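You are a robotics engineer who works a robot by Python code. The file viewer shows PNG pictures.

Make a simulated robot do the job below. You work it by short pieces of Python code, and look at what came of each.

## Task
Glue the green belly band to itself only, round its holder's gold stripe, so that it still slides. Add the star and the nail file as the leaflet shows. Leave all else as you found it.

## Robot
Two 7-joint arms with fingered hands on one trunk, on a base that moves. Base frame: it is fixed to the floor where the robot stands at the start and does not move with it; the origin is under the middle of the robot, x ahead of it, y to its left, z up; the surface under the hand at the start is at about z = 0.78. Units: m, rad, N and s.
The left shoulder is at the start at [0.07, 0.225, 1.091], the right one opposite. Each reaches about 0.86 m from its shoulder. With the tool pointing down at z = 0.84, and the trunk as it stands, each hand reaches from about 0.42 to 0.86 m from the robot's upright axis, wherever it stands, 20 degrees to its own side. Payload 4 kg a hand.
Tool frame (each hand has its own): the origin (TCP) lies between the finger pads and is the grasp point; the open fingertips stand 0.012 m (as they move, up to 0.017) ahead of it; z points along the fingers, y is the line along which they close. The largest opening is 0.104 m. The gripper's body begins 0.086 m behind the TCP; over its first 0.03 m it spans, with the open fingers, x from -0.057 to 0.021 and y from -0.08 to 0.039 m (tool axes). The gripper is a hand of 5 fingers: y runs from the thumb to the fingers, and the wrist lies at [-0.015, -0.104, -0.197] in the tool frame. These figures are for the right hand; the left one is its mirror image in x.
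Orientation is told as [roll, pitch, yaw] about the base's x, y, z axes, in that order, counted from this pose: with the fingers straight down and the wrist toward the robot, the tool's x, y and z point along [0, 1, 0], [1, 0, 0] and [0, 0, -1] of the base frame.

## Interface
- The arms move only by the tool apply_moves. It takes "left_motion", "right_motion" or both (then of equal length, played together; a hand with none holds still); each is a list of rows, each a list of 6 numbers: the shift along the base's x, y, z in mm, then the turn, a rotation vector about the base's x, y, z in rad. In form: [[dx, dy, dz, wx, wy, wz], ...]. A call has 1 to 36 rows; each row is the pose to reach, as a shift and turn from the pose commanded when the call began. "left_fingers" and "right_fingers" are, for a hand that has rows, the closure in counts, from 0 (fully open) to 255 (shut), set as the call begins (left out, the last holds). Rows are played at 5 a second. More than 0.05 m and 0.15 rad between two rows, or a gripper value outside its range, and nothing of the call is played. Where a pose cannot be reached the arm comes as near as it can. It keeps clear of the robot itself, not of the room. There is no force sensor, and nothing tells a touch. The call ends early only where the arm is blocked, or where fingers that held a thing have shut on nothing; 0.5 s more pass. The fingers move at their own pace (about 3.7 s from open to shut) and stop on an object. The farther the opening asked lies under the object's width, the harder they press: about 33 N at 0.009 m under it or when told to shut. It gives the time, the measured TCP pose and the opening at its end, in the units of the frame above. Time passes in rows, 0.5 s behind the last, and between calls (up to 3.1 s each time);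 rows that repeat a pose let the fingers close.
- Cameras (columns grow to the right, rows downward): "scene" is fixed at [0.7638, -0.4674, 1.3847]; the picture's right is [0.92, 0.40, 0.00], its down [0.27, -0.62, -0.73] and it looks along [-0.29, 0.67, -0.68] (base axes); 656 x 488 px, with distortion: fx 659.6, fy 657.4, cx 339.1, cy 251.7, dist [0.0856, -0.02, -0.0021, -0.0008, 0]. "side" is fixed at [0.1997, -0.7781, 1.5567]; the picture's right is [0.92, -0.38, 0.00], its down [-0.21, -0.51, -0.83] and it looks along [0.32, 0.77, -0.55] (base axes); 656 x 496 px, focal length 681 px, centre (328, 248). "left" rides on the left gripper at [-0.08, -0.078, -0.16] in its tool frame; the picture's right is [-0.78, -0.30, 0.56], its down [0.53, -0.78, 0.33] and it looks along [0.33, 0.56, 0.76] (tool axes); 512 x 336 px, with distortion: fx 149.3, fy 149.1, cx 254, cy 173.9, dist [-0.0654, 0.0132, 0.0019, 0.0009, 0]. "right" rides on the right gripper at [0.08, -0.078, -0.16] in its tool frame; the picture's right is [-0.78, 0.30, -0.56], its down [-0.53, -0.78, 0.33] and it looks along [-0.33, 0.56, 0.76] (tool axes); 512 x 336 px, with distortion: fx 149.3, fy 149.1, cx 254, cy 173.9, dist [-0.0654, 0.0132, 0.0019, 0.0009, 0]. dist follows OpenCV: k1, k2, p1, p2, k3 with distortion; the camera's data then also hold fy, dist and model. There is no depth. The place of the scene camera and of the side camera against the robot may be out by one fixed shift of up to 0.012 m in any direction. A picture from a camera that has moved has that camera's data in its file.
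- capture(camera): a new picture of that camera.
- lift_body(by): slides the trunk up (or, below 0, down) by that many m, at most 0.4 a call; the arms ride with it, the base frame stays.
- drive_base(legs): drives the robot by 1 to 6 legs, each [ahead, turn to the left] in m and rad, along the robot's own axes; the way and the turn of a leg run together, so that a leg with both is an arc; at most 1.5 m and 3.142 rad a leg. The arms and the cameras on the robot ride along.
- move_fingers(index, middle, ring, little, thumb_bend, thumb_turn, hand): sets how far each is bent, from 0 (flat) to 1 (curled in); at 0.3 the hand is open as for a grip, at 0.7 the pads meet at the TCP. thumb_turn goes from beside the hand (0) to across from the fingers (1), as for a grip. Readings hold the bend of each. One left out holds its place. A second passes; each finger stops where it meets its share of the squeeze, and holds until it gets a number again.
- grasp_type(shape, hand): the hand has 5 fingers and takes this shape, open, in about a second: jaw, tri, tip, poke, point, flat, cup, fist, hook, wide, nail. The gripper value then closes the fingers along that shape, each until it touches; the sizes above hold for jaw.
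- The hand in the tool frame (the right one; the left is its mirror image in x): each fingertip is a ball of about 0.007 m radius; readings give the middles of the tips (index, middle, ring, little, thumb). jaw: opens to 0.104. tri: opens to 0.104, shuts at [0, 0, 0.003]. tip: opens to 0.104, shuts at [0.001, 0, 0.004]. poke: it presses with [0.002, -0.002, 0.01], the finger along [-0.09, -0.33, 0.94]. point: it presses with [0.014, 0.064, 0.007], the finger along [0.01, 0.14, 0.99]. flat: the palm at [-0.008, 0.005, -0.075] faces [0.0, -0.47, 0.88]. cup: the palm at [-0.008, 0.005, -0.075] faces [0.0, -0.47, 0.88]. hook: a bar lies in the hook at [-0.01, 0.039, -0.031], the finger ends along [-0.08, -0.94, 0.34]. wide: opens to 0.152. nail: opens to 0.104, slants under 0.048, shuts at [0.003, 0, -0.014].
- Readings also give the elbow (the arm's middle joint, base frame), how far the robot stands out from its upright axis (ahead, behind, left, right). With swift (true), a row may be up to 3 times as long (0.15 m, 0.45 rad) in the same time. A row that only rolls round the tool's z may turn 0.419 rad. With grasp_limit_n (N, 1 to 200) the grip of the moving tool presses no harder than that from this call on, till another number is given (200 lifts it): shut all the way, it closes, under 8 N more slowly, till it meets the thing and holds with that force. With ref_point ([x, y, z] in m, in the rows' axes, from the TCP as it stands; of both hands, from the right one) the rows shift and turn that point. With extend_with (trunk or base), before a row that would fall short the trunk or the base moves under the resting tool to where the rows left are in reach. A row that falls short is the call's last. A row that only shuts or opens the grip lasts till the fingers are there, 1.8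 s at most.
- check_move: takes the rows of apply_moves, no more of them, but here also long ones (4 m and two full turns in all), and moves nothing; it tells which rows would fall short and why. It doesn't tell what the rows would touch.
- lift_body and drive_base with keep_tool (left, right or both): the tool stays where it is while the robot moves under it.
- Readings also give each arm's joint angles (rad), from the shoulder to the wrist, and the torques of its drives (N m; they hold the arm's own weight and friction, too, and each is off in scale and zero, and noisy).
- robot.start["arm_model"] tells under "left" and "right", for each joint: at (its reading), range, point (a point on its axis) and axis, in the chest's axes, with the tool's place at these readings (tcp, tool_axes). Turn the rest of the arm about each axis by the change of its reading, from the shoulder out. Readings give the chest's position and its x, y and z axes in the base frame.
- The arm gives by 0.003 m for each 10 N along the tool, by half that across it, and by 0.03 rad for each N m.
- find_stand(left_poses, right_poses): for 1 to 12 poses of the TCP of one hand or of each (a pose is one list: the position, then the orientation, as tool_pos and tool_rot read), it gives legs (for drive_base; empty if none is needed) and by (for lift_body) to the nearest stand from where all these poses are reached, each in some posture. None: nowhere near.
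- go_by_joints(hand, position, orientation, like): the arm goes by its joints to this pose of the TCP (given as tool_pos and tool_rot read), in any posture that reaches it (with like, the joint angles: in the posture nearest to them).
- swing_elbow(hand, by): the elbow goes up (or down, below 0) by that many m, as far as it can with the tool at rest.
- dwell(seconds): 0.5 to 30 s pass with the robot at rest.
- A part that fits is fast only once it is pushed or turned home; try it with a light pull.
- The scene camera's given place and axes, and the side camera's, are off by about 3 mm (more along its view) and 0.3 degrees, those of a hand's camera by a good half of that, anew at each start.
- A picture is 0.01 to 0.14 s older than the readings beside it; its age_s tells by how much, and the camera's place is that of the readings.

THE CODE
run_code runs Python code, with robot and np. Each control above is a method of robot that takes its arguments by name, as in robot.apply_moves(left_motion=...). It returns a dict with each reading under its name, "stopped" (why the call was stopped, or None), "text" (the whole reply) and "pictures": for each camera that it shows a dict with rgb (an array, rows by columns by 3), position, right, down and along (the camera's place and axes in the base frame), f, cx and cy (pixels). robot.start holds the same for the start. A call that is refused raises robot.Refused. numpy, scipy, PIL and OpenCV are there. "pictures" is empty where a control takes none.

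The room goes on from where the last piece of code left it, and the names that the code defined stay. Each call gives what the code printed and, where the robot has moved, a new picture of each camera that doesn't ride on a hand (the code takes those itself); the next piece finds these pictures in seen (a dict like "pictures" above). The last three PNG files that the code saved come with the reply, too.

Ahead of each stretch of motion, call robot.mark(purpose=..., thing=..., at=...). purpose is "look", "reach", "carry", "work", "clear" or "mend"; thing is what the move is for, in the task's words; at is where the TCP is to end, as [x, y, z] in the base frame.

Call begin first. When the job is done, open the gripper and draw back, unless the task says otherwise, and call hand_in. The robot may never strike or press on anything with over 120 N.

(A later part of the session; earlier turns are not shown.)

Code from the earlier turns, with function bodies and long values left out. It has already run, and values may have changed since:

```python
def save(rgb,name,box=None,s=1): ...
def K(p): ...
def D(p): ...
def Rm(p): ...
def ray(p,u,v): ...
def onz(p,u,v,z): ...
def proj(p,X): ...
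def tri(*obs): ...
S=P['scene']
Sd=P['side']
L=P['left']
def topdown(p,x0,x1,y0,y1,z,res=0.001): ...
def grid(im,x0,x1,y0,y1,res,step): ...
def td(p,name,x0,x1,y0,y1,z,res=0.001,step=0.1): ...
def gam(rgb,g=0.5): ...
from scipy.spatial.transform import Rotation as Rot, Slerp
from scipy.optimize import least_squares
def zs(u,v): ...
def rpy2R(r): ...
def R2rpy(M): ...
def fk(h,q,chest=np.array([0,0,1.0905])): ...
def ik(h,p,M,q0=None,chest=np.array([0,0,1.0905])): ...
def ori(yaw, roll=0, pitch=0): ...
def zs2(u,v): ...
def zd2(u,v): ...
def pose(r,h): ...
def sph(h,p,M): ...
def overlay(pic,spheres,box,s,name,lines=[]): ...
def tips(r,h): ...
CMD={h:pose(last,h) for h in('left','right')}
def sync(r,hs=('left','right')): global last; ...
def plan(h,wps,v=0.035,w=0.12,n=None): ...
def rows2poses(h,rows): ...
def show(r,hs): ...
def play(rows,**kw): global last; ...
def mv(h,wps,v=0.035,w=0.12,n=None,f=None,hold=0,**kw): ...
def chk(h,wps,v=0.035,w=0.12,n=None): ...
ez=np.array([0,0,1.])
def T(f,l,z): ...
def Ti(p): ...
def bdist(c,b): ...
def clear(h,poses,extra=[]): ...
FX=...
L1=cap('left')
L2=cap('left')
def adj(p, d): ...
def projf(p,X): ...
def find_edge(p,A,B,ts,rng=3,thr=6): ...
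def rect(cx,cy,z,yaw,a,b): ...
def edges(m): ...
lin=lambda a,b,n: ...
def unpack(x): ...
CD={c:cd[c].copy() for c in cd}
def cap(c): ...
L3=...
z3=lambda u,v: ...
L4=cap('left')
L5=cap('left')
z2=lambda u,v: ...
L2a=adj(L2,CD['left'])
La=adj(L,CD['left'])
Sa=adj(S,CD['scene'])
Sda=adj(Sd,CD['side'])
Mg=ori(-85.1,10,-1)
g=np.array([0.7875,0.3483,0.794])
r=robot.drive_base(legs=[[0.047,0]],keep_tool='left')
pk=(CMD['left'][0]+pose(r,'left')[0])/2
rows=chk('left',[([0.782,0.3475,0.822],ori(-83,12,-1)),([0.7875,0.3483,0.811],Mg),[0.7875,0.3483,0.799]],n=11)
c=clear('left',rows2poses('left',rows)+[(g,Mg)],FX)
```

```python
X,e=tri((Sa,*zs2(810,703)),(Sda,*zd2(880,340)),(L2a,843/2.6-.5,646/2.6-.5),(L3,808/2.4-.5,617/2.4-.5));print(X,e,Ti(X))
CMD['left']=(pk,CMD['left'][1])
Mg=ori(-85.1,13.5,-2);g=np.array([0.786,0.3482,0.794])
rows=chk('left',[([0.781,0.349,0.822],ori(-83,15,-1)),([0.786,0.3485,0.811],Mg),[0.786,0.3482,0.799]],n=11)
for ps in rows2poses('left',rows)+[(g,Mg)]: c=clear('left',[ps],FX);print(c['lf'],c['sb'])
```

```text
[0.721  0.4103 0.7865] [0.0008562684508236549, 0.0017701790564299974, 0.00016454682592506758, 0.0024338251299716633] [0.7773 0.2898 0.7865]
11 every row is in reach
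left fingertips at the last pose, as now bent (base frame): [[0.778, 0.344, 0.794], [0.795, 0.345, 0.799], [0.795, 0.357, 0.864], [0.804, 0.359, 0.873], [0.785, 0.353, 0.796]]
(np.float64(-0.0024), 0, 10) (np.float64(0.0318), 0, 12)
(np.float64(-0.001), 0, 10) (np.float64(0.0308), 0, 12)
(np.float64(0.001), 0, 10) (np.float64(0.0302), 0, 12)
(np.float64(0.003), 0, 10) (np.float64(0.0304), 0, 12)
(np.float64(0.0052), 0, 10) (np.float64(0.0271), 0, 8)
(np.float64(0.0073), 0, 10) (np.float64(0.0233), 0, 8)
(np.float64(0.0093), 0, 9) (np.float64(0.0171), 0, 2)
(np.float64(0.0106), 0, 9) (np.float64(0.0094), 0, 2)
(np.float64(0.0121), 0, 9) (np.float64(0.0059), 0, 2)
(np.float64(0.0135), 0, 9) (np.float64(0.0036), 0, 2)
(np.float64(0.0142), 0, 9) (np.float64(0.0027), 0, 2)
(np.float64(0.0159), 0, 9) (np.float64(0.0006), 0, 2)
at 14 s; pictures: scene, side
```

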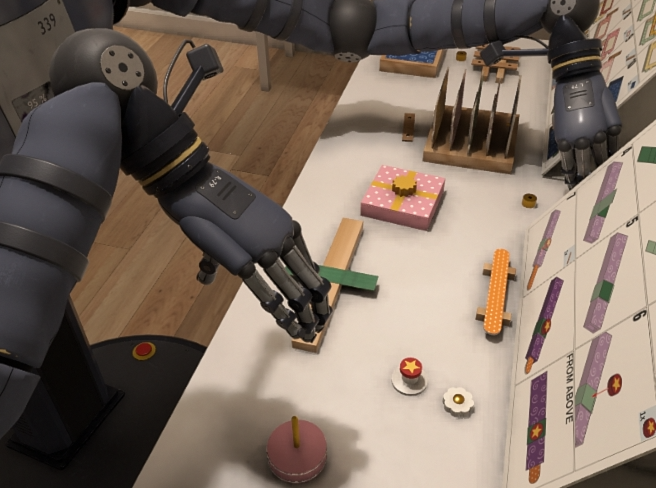

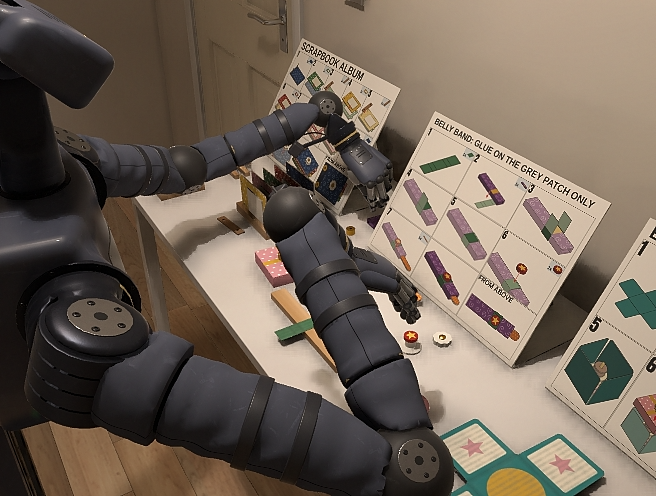

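```python
r=play({'left':rows},left_fingers=138);L6=cap('left');print(tips(r,'left'))
def boxlines(cx,cy,zt,yaw,a,b,h):
    t=rect(cx,cy,zt,yaw,a,b);bt=[c-ez*h for c in t]
    return [t+[t[0]],bt+[bt[0]]]+[[t[i],bt[i]] for i in range(4)]
HB=boxlines(0.836,0.3525,0.794,0.0855,0.14,0.03,0.012)
overlay(L6,[(t,0.007) for t in tips(r,'left')],(200,140,330,260),8,'a.png',HB);save(gam(L6['rgb'],0.7),'b.png',None,2.4)
```

```text
t 16.9 stopped: None chest [0.1057, 0.0009, 1.0916]
left [0.7845 0.348  0.7996] err mm [-1.5 -0.2  0.6] rot err [ 0.005  0.004 -0.002] w 0.0477 bend [0.51, 0.51, 0.95, 0.96, 0.52, 1.0] 
  q [1.121, 0.541, -0.518, 0.614, 1.395, -1.515, -1.74] elbow [0.4414, 0.3865, 0.981] 
  tq [19.02, 3.94, 2.09, 5.14, 0.86, 0.16, -0.05]
[[0.7784 0.3169 0.7946]
 [0.7959 0.3174 0.7985]
 [0.7954 0.3576 0.8587]
 [0.8047 0.3597 0.8668]
 [0.7826 0.3796 0.7957]]
at 17 s; pictures: scene, side, a.png, b.png
```

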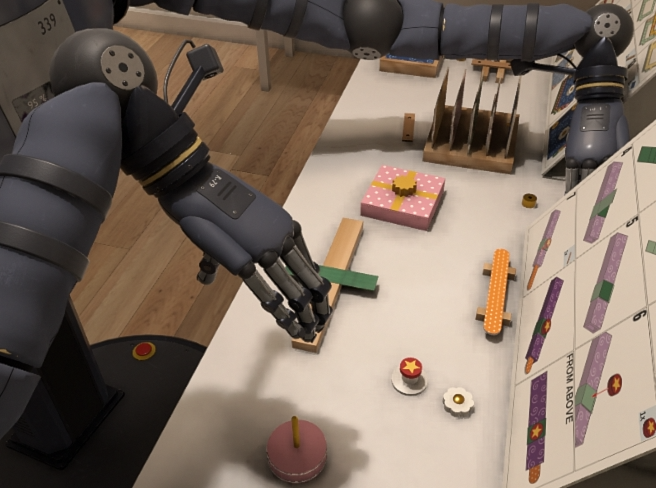

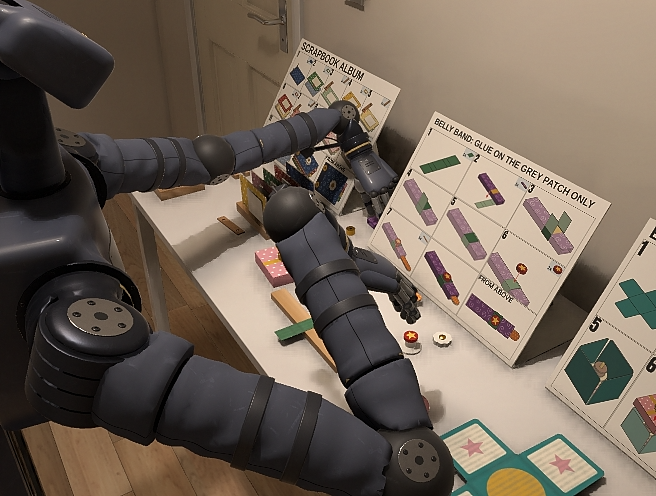

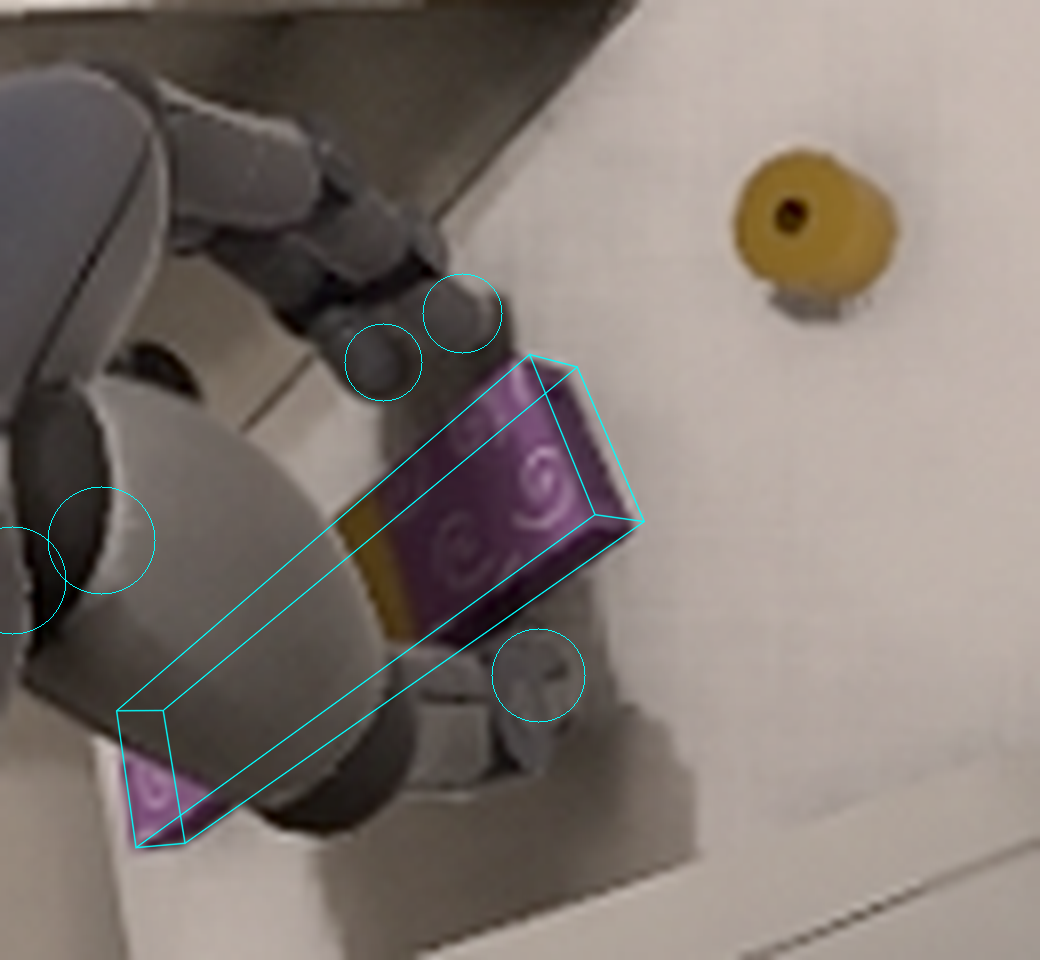

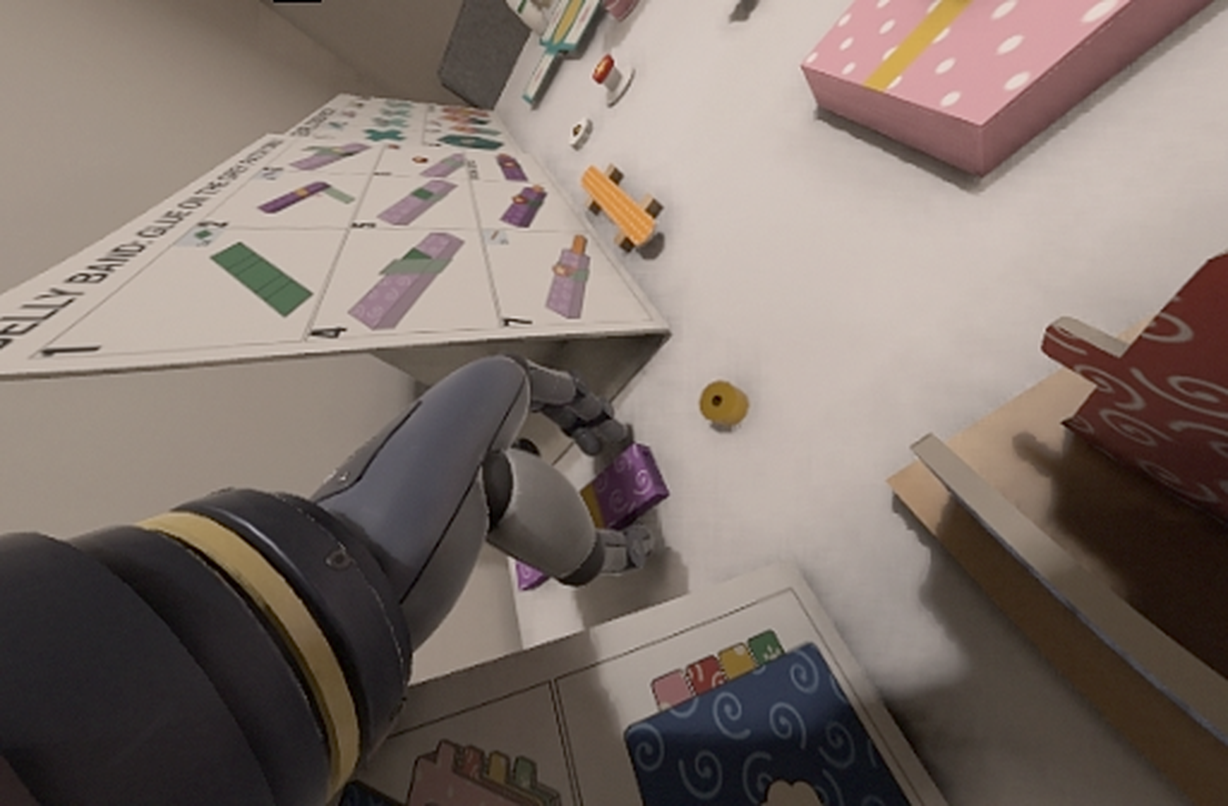

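```python
r=mv('left',[[0.7875,0.3485,0.7935]],n=3);print(tips(r,'left'))
```

```text
t 17.9 stopped: None chest [0.1057, 0.0008, 1.0916]
left [0.7875 0.3488 0.7952] err mm [0.  0.3 1.7] rot err [ 0.005  0.003 -0.002] w 0.0477 bend [0.51, 0.51, 0.95, 0.96, 0.52, 1.0] 
  q [1.133, 0.529, -0.522, 0.572, 1.389, -1.506, -1.766] elbow [0.4453, 0.3837, 0.9819] 
  tq [19.11, 3.93, 1.88, 4.99, 0.87, 0.14, -0.15]
[[0.7814 0.3177 0.7902]
 [0.7989 0.3182 0.7942]
 [0.7983 0.3584 0.8543]
 [0.8077 0.3605 0.8624]
 [0.7856 0.3804 0.7913]]
at 18 s; pictures: scene, side
```

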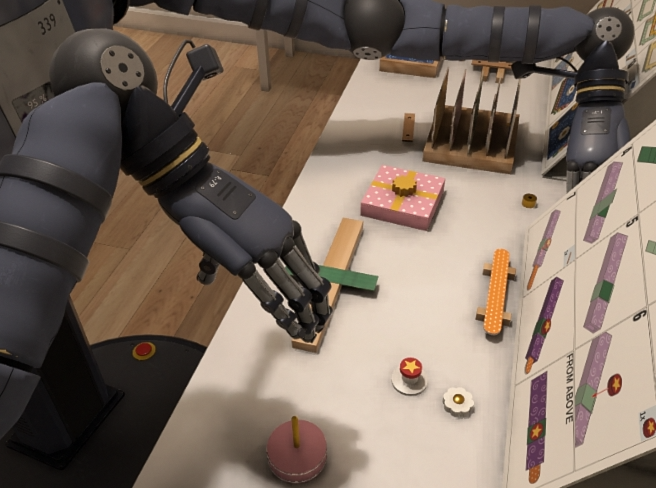

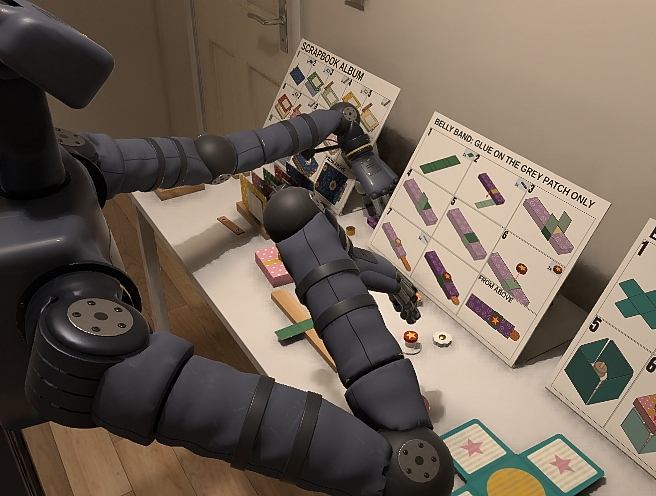

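```python
r=mv('left',[[0.7875,0.3485,0.7915]],n=1);print(tips(r,'left'))
```

```text
t 18.3 stopped: None chest [0.1054, 0.0008, 1.0916]
left [0.7873 0.3493 0.7933] err mm [-0.2  0.8  1.8] rot err [ 0.004  0.003 -0.001] w 0.0477 bend [0.52, 0.51, 0.95, 0.96, 0.52, 1.0] 
  q [1.133, 0.527, -0.52, 0.567, 1.391, -1.504, -1.772] elbow [0.4438, 0.3831, 0.9841] 
  tq [18.55, 3.11, 1.56, 4.23, 0.65, 0.19, -0.15]
[[0.7812 0.3182 0.7883]
 [0.7988 0.3187 0.7923]
 [0.7981 0.3589 0.8524]
 [0.8074 0.3611 0.8605]
 [0.7854 0.3809 0.7894]]
at 18 s; pictures: scene, side
```

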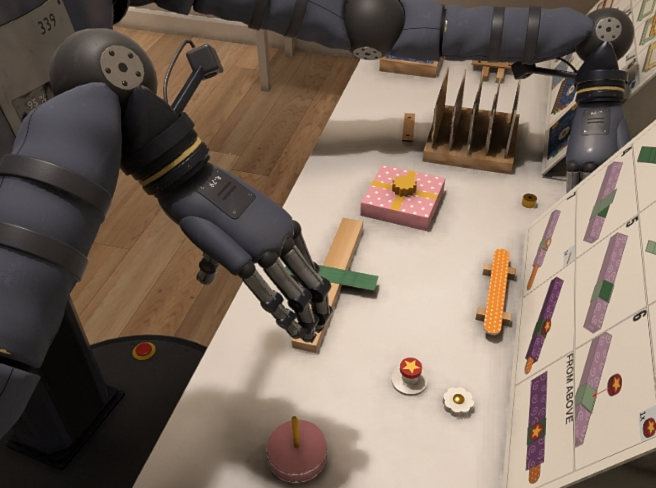

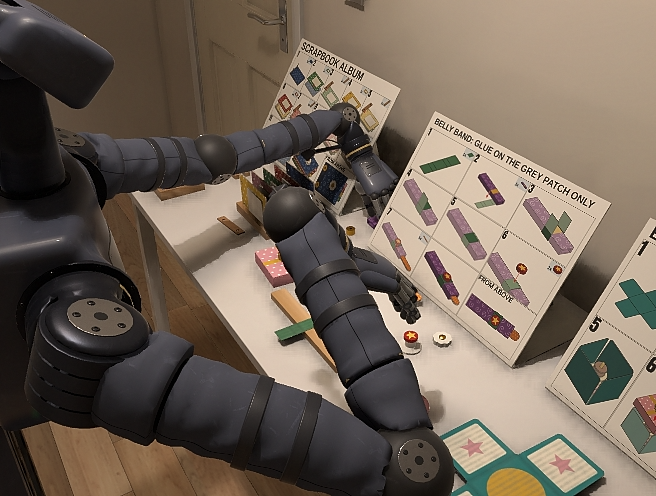

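```python
r=mv('left',[CMD['left'][0]],n=2,f=255,grasp_limit_n=8);print(r['left_fingertips']);print(tips(r,'left'))
L7=cap('left');rL7=r
overlay(L7,[(t,0.007) for t in tips(r,'left')],(200,140,330,260),8,'a.png',HB);
```

```text
t 20.4 stopped: None chest [0.1053, 0.0006, 1.0916]
left [0.7874 0.3478 0.7931] err mm [-0.1 -0.7  1.6] rot err [ 0.001  0.002 -0.003] w 0.0267 bend [0.62, 0.62, 0.99, 1.0, 0.57, 1.0] 
  q [1.134, 0.525, -0.52, 0.565, 1.391, -1.504, -1.772] elbow [0.4438, 0.3831, 0.9841] 
  tq [17.87, 4.36, 1.21, 4.41, 0.35, 0.13, -0.13]
[[-0.0083, 0.0176, 0.0037], [0.0087, 0.0187, 0.0039], [0.0237, -0.0068, -0.0607], [0.0363, -0.0074, -0.0664], [0.0003, -0.0241, 0.0024]]
[[0.7815 0.3295 0.7882]
 [0.7981 0.3298 0.7919]
 [0.7957 0.3574 0.8574]
 [0.8065 0.3591 0.8658]
 [0.7865 0.3718 0.79  ]]
at 20 s; pictures: scene, side, a.png
```

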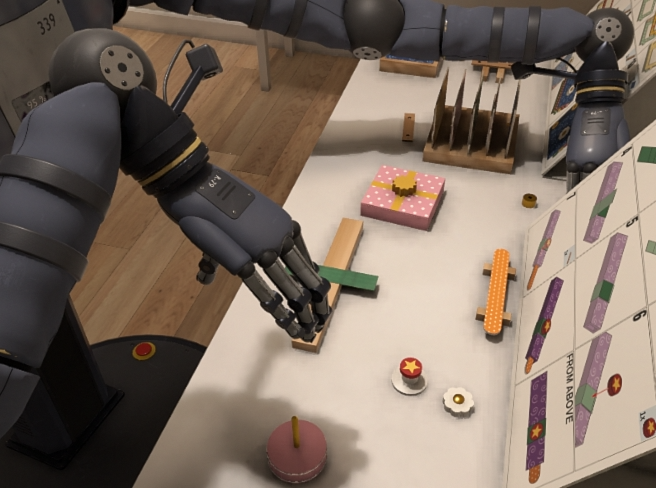

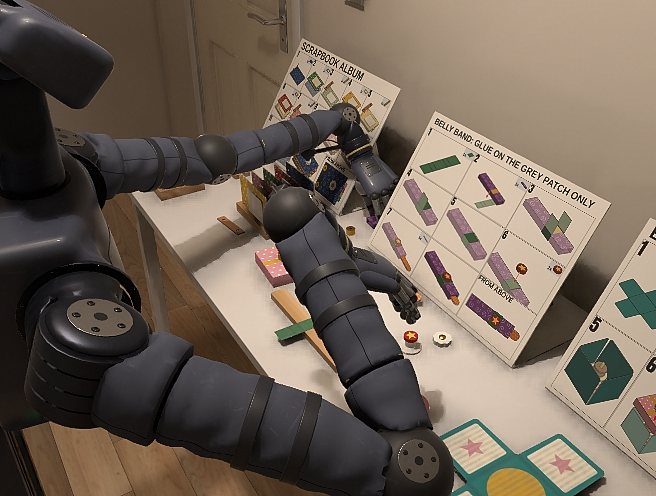

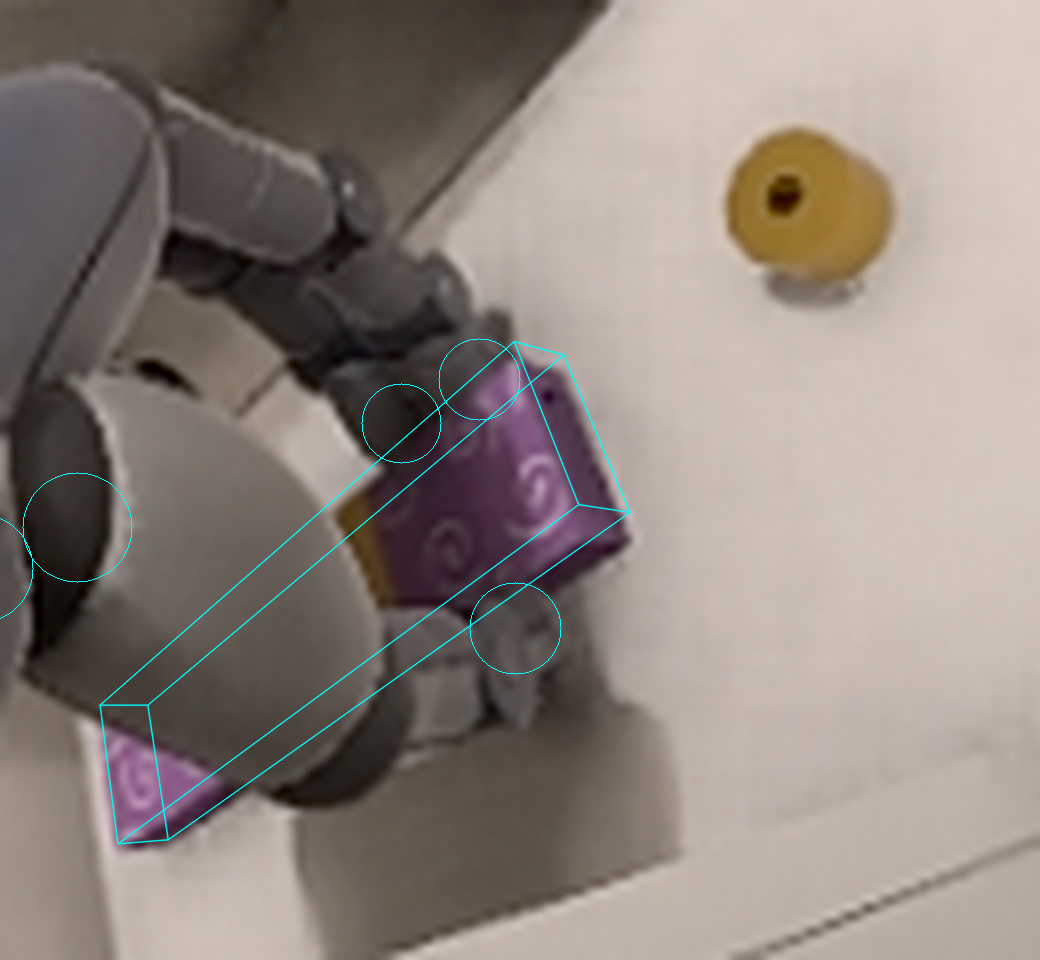

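```python
CMD['left']=(CMD['left'][0]+np.array([-0.0004,0,0.0012]),Rot.from_rotvec([0.004,0.003,-0.002]).as_matrix()@CMD['left'][1]);GR=CMD['left']
robot.mark(purpose='carry',thing='holder',at=[0.524,0.052,0.808])
r=mv('left',[[0.786,0.3485,0.804],[0.775,0.346,0.83],[0.745,0.338,0.865]],v=0.012);print(r['left_fingertips'])
L8=cap('left');rL8=r
overlay(L8,[(t,0.007) for t in tips(r,'left')],(200,140,330,260),8,'a.png');
```

```text
t 22.9 stopped: None chest [0.1056, 0.0008, 1.0916]
left [0.7458 0.3392 0.8639] err mm [ 0.8  1.2 -1.1] rot err [ 0.004 -0.002  0.001] w 0.0269 bend [0.61, 0.61, 1.0, 1.0, 0.57, 1.0] 
  q [1.012, 0.675, -0.45, 1.047, 1.445, -1.614, -1.461] elbow [0.4084, 0.4228, 0.9673] 
  tq [17.78, 5.25, 3.46, 4.19, 0.88, 0.22, -0.12]
[[-0.0083, 0.0176, 0.0037], [0.0087, 0.0187, 0.0039], [0.0257, -0.0049, -0.0643], [0.0368, -0.0054, -0.0697], [0.0, -0.0252, 0.0028]]
at 23 s; pictures: scene, side, a.png
```

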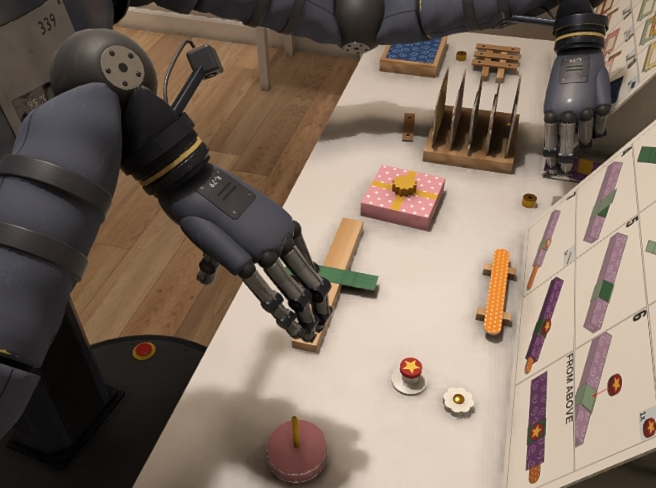

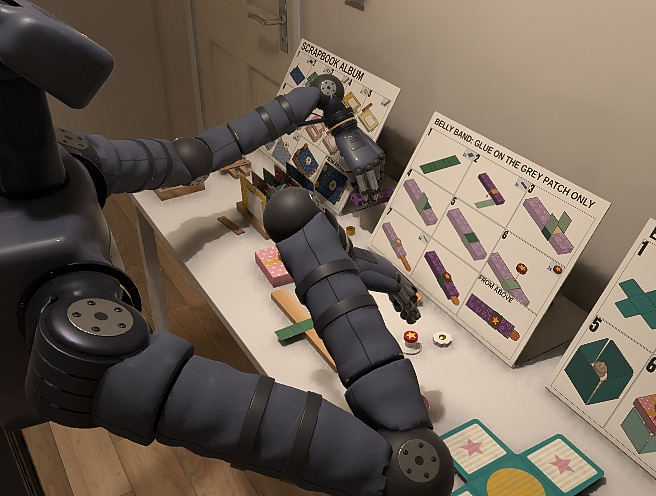

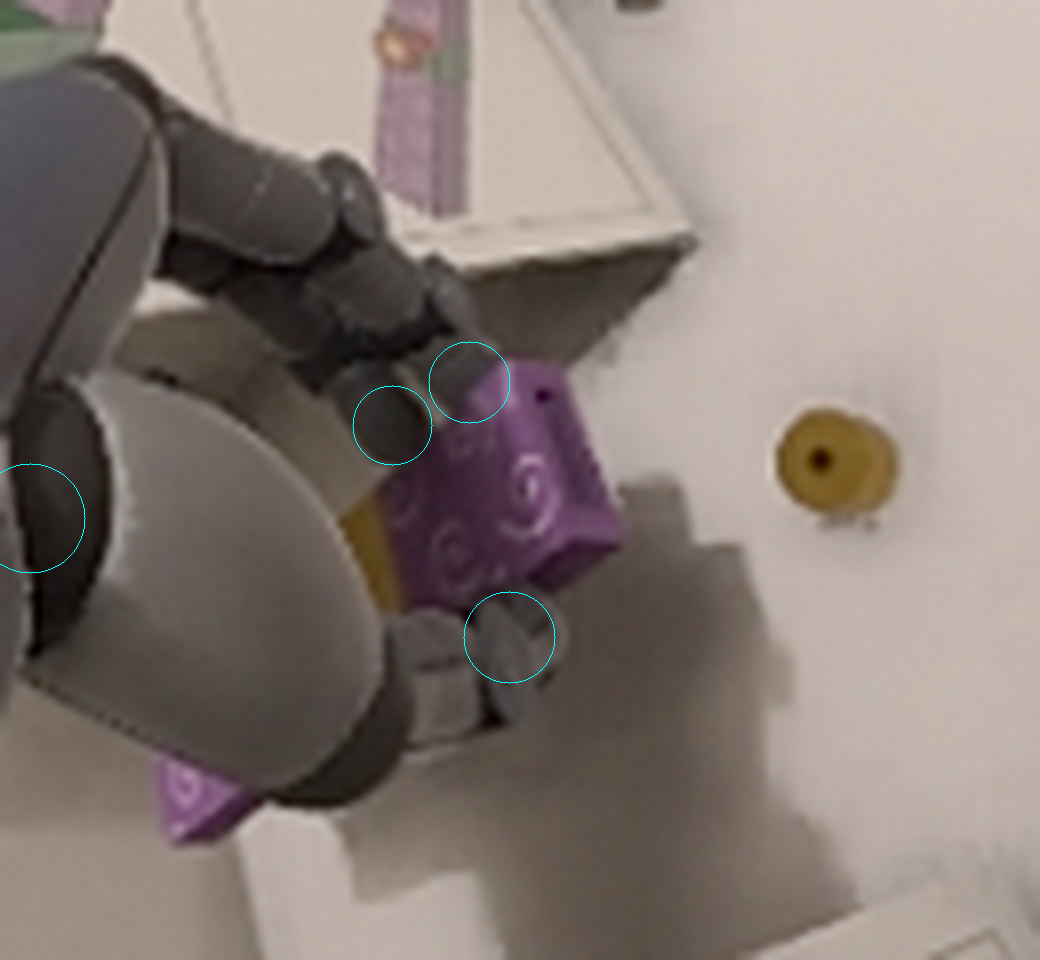

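```python
a=np.concatenate([gam(p['rgb'][0:60,180:300],0.8) for p in(L6,L8)],0);save(a,'a.png',None,9)
R2=cap('right');save(gam(R2['rgb'],0.8),'b.png',None,2.4)
print(onz(L6,222,10,0.782))
```

```text
[ 0.7013 -0.6898  0.782 ]
at 23 s; pictures: a.png, b.png
```

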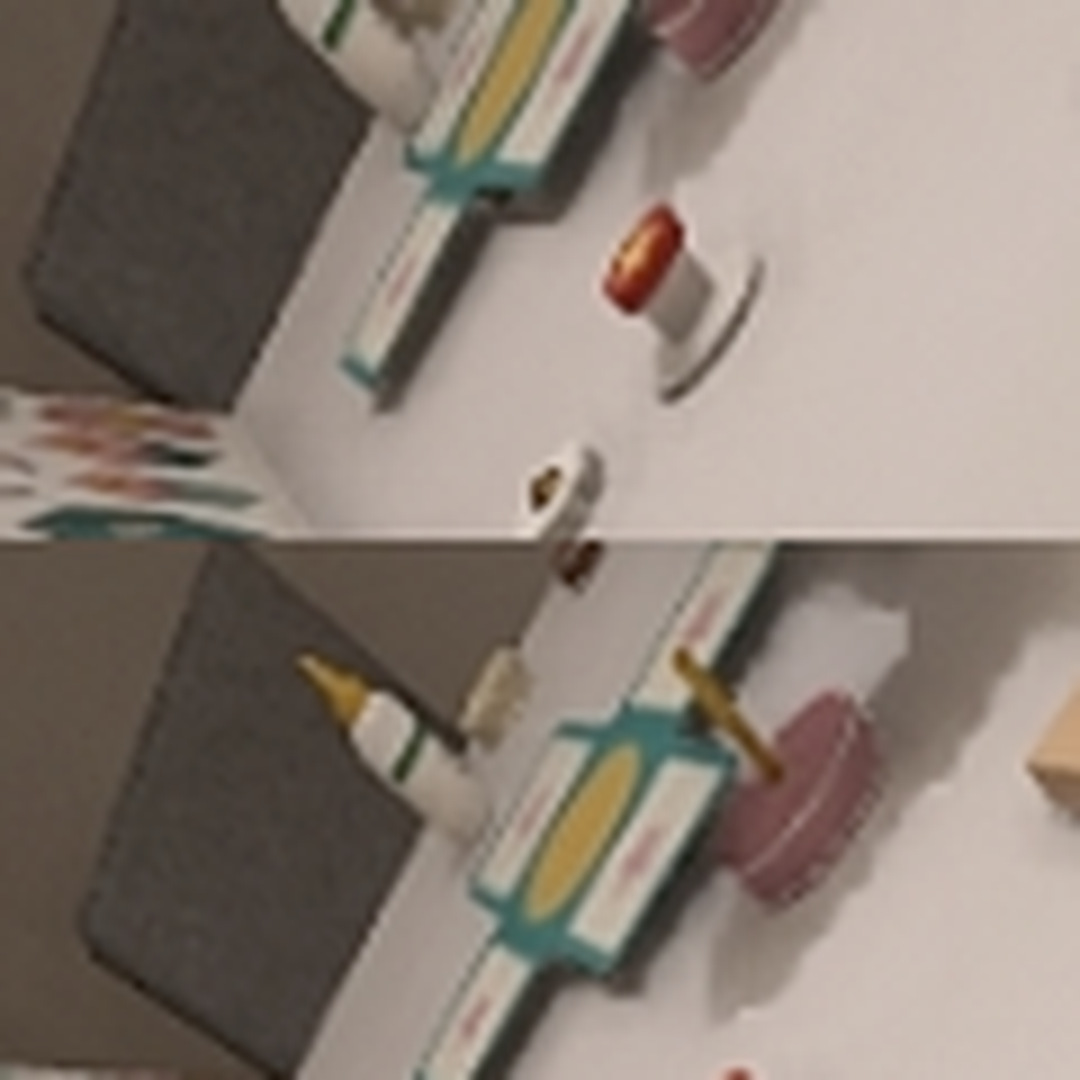

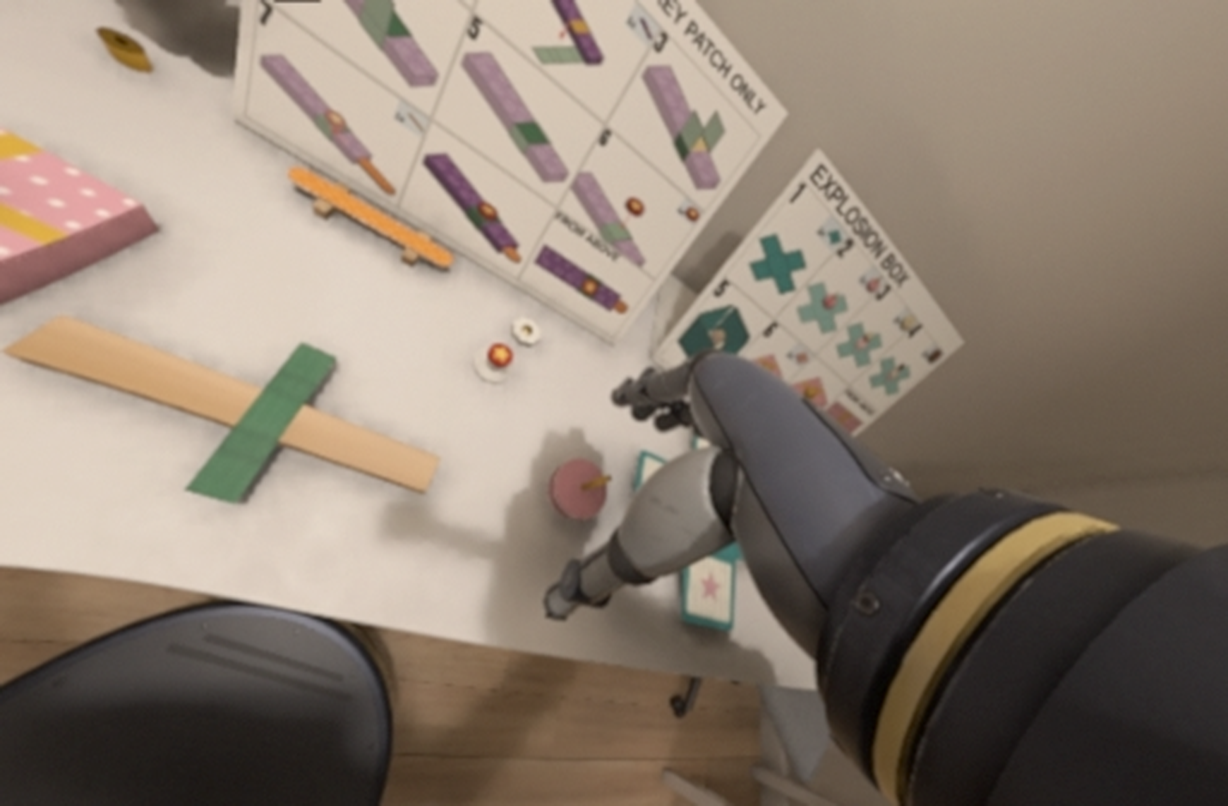

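```python
zz=lambda u,v:(180+u/9-.5,(v-540)/9-.5)
b=onz(L8,*zz(465,822),0.782);print(b)
o,d=ray(L8,*zz(302,658));t=(b[1]-o[1])/d[1];print('tip',o+t*d)
o,d=ray(L8,*zz(410,755));t=(b[1]+0.015-o[1])/d[1];print('green',o+t*d)
o,d=ray(L8,*zz(357,708));t=(b[1]-o[1])/d[1];print('shoulder',o+t*d)
print('tier2',onz(L8,*zz(505,700),0.782),'tier3',onz(L8,*zz(585,568),0.782))
def Rxz(x,z):
    z=np.array(z,float);z/=np.linalg.norm(z);x=np.array(x,float);x-=z*(x@z);x/=np.linalg.norm(x);return np.array([x,np.cross(z,x),z]).T
def hz(a,e=0): a=np.radians(a);e=np.radians(e);return np.array([np.cos(a)*np.cos(e),np.sin(a)*np.cos(e),np.sin(e)])
tests=[('place','left',[0.524,0.052,0.808],ori(10,18)),('hold','left',[0.513,0.125,0.815],ori(-60,0)),('far','right',[0.585,0.088,0.79],ori(8,0,25)),('far2','right',[0.51,0.078,0.82],ori(8,0,25)),('near','right',[0.455,0.068,0.79],ori(85,-45)),('glue','right',[0.69,-0.58,0.85],Rxz(ez,hz(0))),('apply','right',[0.52,0.06,0.89],Rxz(-ez,hz(10))),('file','right',[0.738,0.08,0.80],ori(9)),('ins','right',[0.54,-0.09,0.81],ori(9)),('ins2','right',[0.525,0.02,0.81],ori(9))]
for ch in([0.03,0,1.09],[0.03,0,1.17]):
  for n,h,p,M in tests:
    q,e,pt=ik(h,np.array(p),M,chest=np.array(ch));print(ch,n,round(e,4),q.round(2),pt[3],pt[5])
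```

```text
[ 0.6963 -0.5965  0.782 ]
tip [ 0.694  -0.5965  0.8874]
green [ 0.6903 -0.5815  0.825 ]
shoulder [ 0.6928 -0.5965  0.8551]
tier2 [ 0.6413 -0.6591  0.782 ] tier3 [ 0.5704 -0.6455  0.782 ]
[0.03, 0, 1.09] place 0.0 [ 1.17  0.27 -1.43  1.86  0.54 -2.01  1.4 ] [0.3983 0.2952 0.9665] [ 0.4293 -0.0121  1.0003]
[0.03, 0, 1.09] hold 0.0 [ 0.56  0.57 -0.49  1.99  1.06 -1.5  -0.25] [0.2653 0.3963 0.8608] [0.4739 0.2229 1.0123]
[0.03, 0, 1.09] far 0.0 [ 1.18 -0.06 -1.18  1.1   0.86 -1.61  0.89] [ 0.406  -0.1853  0.9719] [0.5759 0.0716 1.0129]
[0.03, 0, 1.09] far2 0.0 [ 1.14  0.04 -1.18  1.5   0.9  -1.78  1.11] [ 0.4034 -0.2213  0.9593] [0.5009 0.0616 1.0429]
[0.03, 0, 1.09] near 0.0 [ 1.27  0.35 -1.85  2.18  0.14 -1.17  0.42] [ 0.4002 -0.3201  0.9899] [ 0.3175 -0.0248  0.9401]
[0.03, 0, 1.09] glue 0.0 [ 0.46  0.11  0.71  1.31  0.23 -0.18  1.13] [ 0.258  -0.2745  0.804 ] [ 0.4928 -0.4755  0.835 ]
[0.03, 0, 1.09] apply 0.0 [ 1.48  0.42 -2.16  2.15 -0.7  -1.1   0.52] [ 0.4057 -0.3443  1.051 ] [ 0.3439 -0.0771  0.905 ]
[0.03, 0, 1.09] file 0.0 [ 1.27 -0.12 -1.23  0.75  0.66 -1.1   0.76] [ 0.412  -0.1653  0.9992] [0.6372 0.0489 0.9972]
[0.03, 0, 1.09] ins 0.0 [ 1.    0.64 -1.19  2.06  0.6  -1.49  1.09] [ 0.3357 -0.408   0.9479] [ 0.4392 -0.1211  1.0072]
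[0.03, 0, 1.09] ins2 0.0 [ 1.07  0.33 -1.31  1.93  0.53 -1.62  1.24] [ 0.3826 -0.3122  0.9425] [ 0.4242 -0.0111  1.0072]
[0.03, 0, 1.17] place 0.0 [ 0.72  0.19 -1.15  1.76  0.02 -1.94  1.08] [0.3221 0.2708 0.9296] [ 0.4293 -0.0121  1.0003]
[0.03, 0, 1.17] hold 0.0 [ 0.44  0.59 -0.55  1.9   0.99 -1.3  -0.36] [0.2339 0.3989 0.9229] [0.4739 0.2229 1.0123]
[0.03, 0, 1.17] far 0.0 [ 1.07 -0.09 -1.23  0.99  0.8  -1.45  0.85] [ 0.3905 -0.1777  1.02  ] [0.5759 0.0716 1.0129]
[0.03, 0, 1.17] far2 0.0 [ 1.03  0.06 -1.26  1.43  0.8  -1.63  1.08] [ 0.3859 -0.2245  1.0043] [0.5009 0.0616 1.0429]
[0.03, 0, 1.17] near 0.0 [ 1.16  0.32 -1.98  2.02 -0.07 -1.06  0.53] [ 0.3883 -0.3123  1.0342] [ 0.3175 -0.0248  0.9401]
[0.03, 0, 1.17] glue 0.0 [0.38 0.22 0.55 1.05 0.64 0.1  0.91] [ 0.2358 -0.3068  0.88  ] [ 0.4928 -0.4755  0.835 ]
[0.03, 0, 1.17] apply 0.0 [ 1.46  0.24 -2.42  1.96 -0.83 -1.27  0.77] [ 0.42   -0.2895  1.1186] [ 0.3439 -0.0771  0.905 ]
[0.03, 0, 1.17] file 0.0 [ 1.17 -0.2  -1.27  0.54  0.63 -0.9   0.74] [ 0.3969 -0.1402  1.0523] [0.6372 0.0489 0.9972]
[0.03, 0, 1.17] ins 0.0 [ 0.89  0.64 -1.29  1.96  0.45 -1.32  1.12] [ 0.3178 -0.4071  1.0007] [ 0.4392 -0.1211  1.0072]
[0.03, 0, 1.17] ins2 0.0 [ 0.96  0.33 -1.4   1.83  0.38 -1.46  1.27] [ 0.3615 -0.3149  0.9891] [ 0.4242 -0.0111  1.0072]
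at 23 s; pictures: none, as the robot has not moved
```

```python
r=robot.lift_body(by=0.07)
r=robot.drive_base(legs=[[-0.08,0]]);sync(r);show(r,['left','right']);print(r['robot x, y, heading'])
L9=cap('left');S9=cap('scene');Sd9=cap('side');rL9=r
# holder in the tool frame, first guess from the grasp
TH=0.1494;ef=np.array([np.cos(TH),np.sin(TH),0]);el=np.array([-np.sin(TH),np.cos(TH),0])
C0=np.array([0.5198,0.0781,0.7958])
def B(f,l,z): return C0+(f*ef+l*el+z*ez)/1000
def Bi(p): return (Ti(np.array(p)-C0)*1000).round(1)
def hbox(p,M):  # p: middle of the open end's lower edge; M columns: along, left, up
    c=lambda a,b,h:p+M@np.array([a,b,h])
    t=[c(0,-.015,.012),c(.14,-.015,.012),c(.14,.015,.012),c(0,.015,.012)];bt=[x-M[:,2]*.012 for x in t]
    return [t+[t[0]],bt+[bt[0]]]+[[t[i],bt[i]] for i in range(4)]+[[c(.039,-.015,.012),c(.039,.015,.012)],[c(.057,-.015,.012),c(.057,.015,.012)]]
p8,M8=pose(rL8,'left')
Hm=GR[1].T@Rot.from_euler('ZY',[0.06,0.08]).as_matrix();Hp=GR[1].T@(np.array([0.7665,0.3495,0.7835])-GR[0])
ob=[([0,-.015,.012],(505,360)),([0,-.015,0],(560,366)),([0,.015,.012],(570,538)),([0,.015,0],(626,543)),([.14,.015,.012],(170,843)),([.14,.015,0],(215,838))]
def rs(x):
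    Mh=M8@Hm@Rot.from_rotvec(x[3:]).as_matrix();ph=p8+M8@(Hp+x[:3])
    return np.r_[np.concatenate([(projf(L8,ph+Mh@np.array(a))[0]-z3(*u))/0.6 for a,u in ob]),x[:3]/0.001,x[3:]/0.05]
s=least_squares(rs,np.zeros(6));print(s.x,s.fun.round(1))
Hp=Hp+s.x[:3];Hm=Hm@Rot.from_rotvec(s.x[3:]).as_matrix();print(Rot.from_matrix(GR[1]@Hm).as_euler('ZYX',degrees=True))
p9,M9=pose(r,'left');overlay(S9,[],(420,40,620,200),5,'a.png',hbox(p9+M9@Hp,M9@Hm));save(gam(L9['rgb'],0.8),'b.png',(180,0,320,90),8)
```

```text
t 25.8 stopped: None chest [0.0249, -0.0003, 1.1597]
left [0.6633 0.3375 0.9356] err mm [0. 0. 0.] rot err [0. 0. 0.] w 0.0251 bend [0.61, 0.64, 1.0, 1.0, 0.58, 1.0] 
  q [1.018, 0.686, -0.466, 1.049, 1.466, -1.606, -1.459] elbow [0.3297, 0.4277, 1.0404] 
  tq [17.23, 5.24, 3.49, 4.56, 0.76, 0.41, -0.08]
right [ 0.4525 -0.1097  1.0134] err mm [0. 0. 0.] rot err [0. 0. 0.] w 0.1037 bend [0.3, 0.3, 0.3, 0.3, 0.3, 0.97] 
  q [1.196, 0.609, -0.981, 2.375, 0.894, -2.009, 1.356] elbow [0.3618, -0.3995, 1.0685] 
  tq [11.68, 0.68, 5.47, 0.13, -0.88, 0.16, 0.06]
[0.0286, 0.0021, -0.001]
[-0.0013 -0.0015  0.0007 -0.0228  0.0252  0.0011] [-0.3  0.9 -0.4  1.2 -0.4 -0.7 -0.2 -1.5 -0.6  0.1  0.4 -0.4 -1.3 -1.5
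  0.7 -0.5  0.5  0. ]
[ 3.4846  6.028  -1.3029]
at 26 s; pictures: scene, side, a.png, b.png
```

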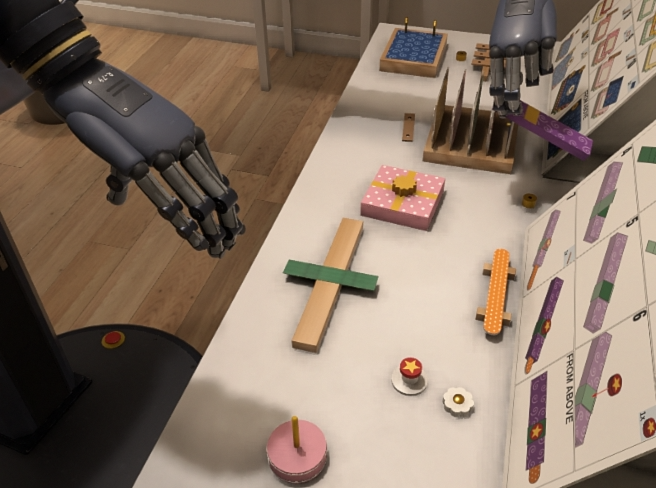

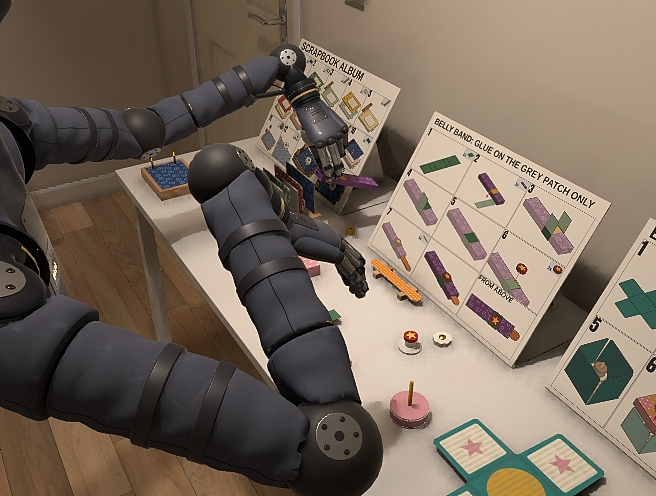

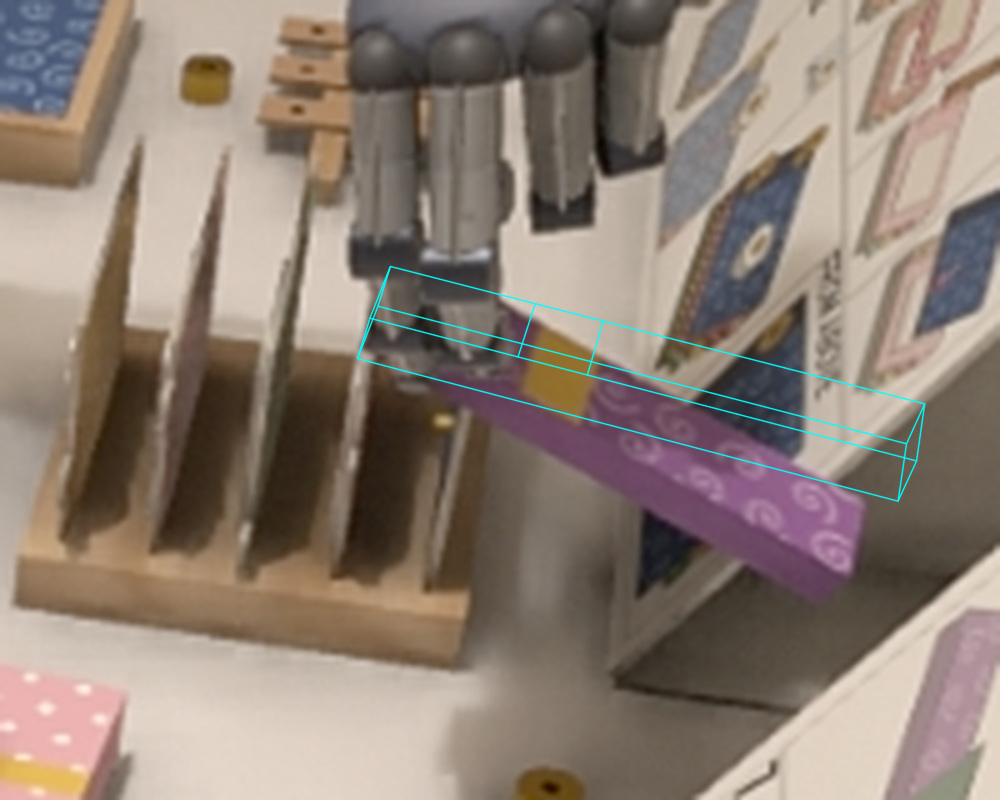

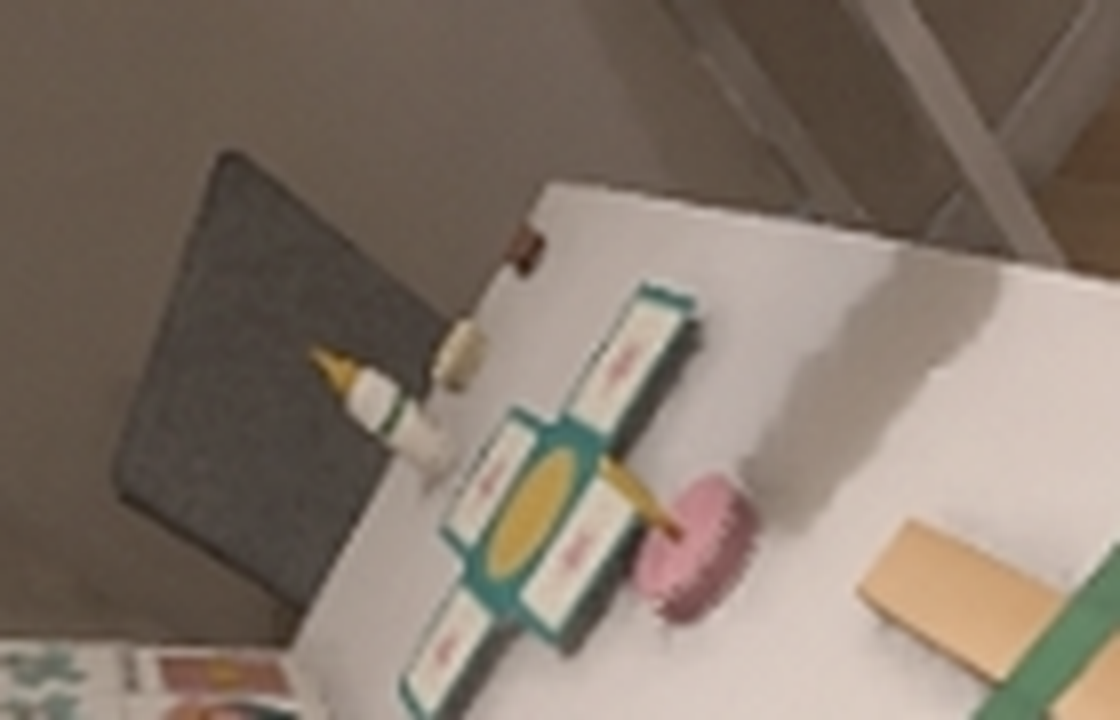

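```python
print(rL9['left_fingertips'])
save(gam(L9['rgb'],0.7),'a.png',(200,140,340,280),8);save(gam(Sd9['rgb'],0.7),'b.png',(300,140,400,210),10)
```

```text
[[-0.0083, 0.0176, 0.0037], [0.0091, 0.0162, 0.0029], [0.0257, -0.0049, -0.0643], [0.0368, -0.0054, -0.0697], [-0.0002, -0.0239, 0.0026]]
at 26 s; pictures: a.png, b.png
```

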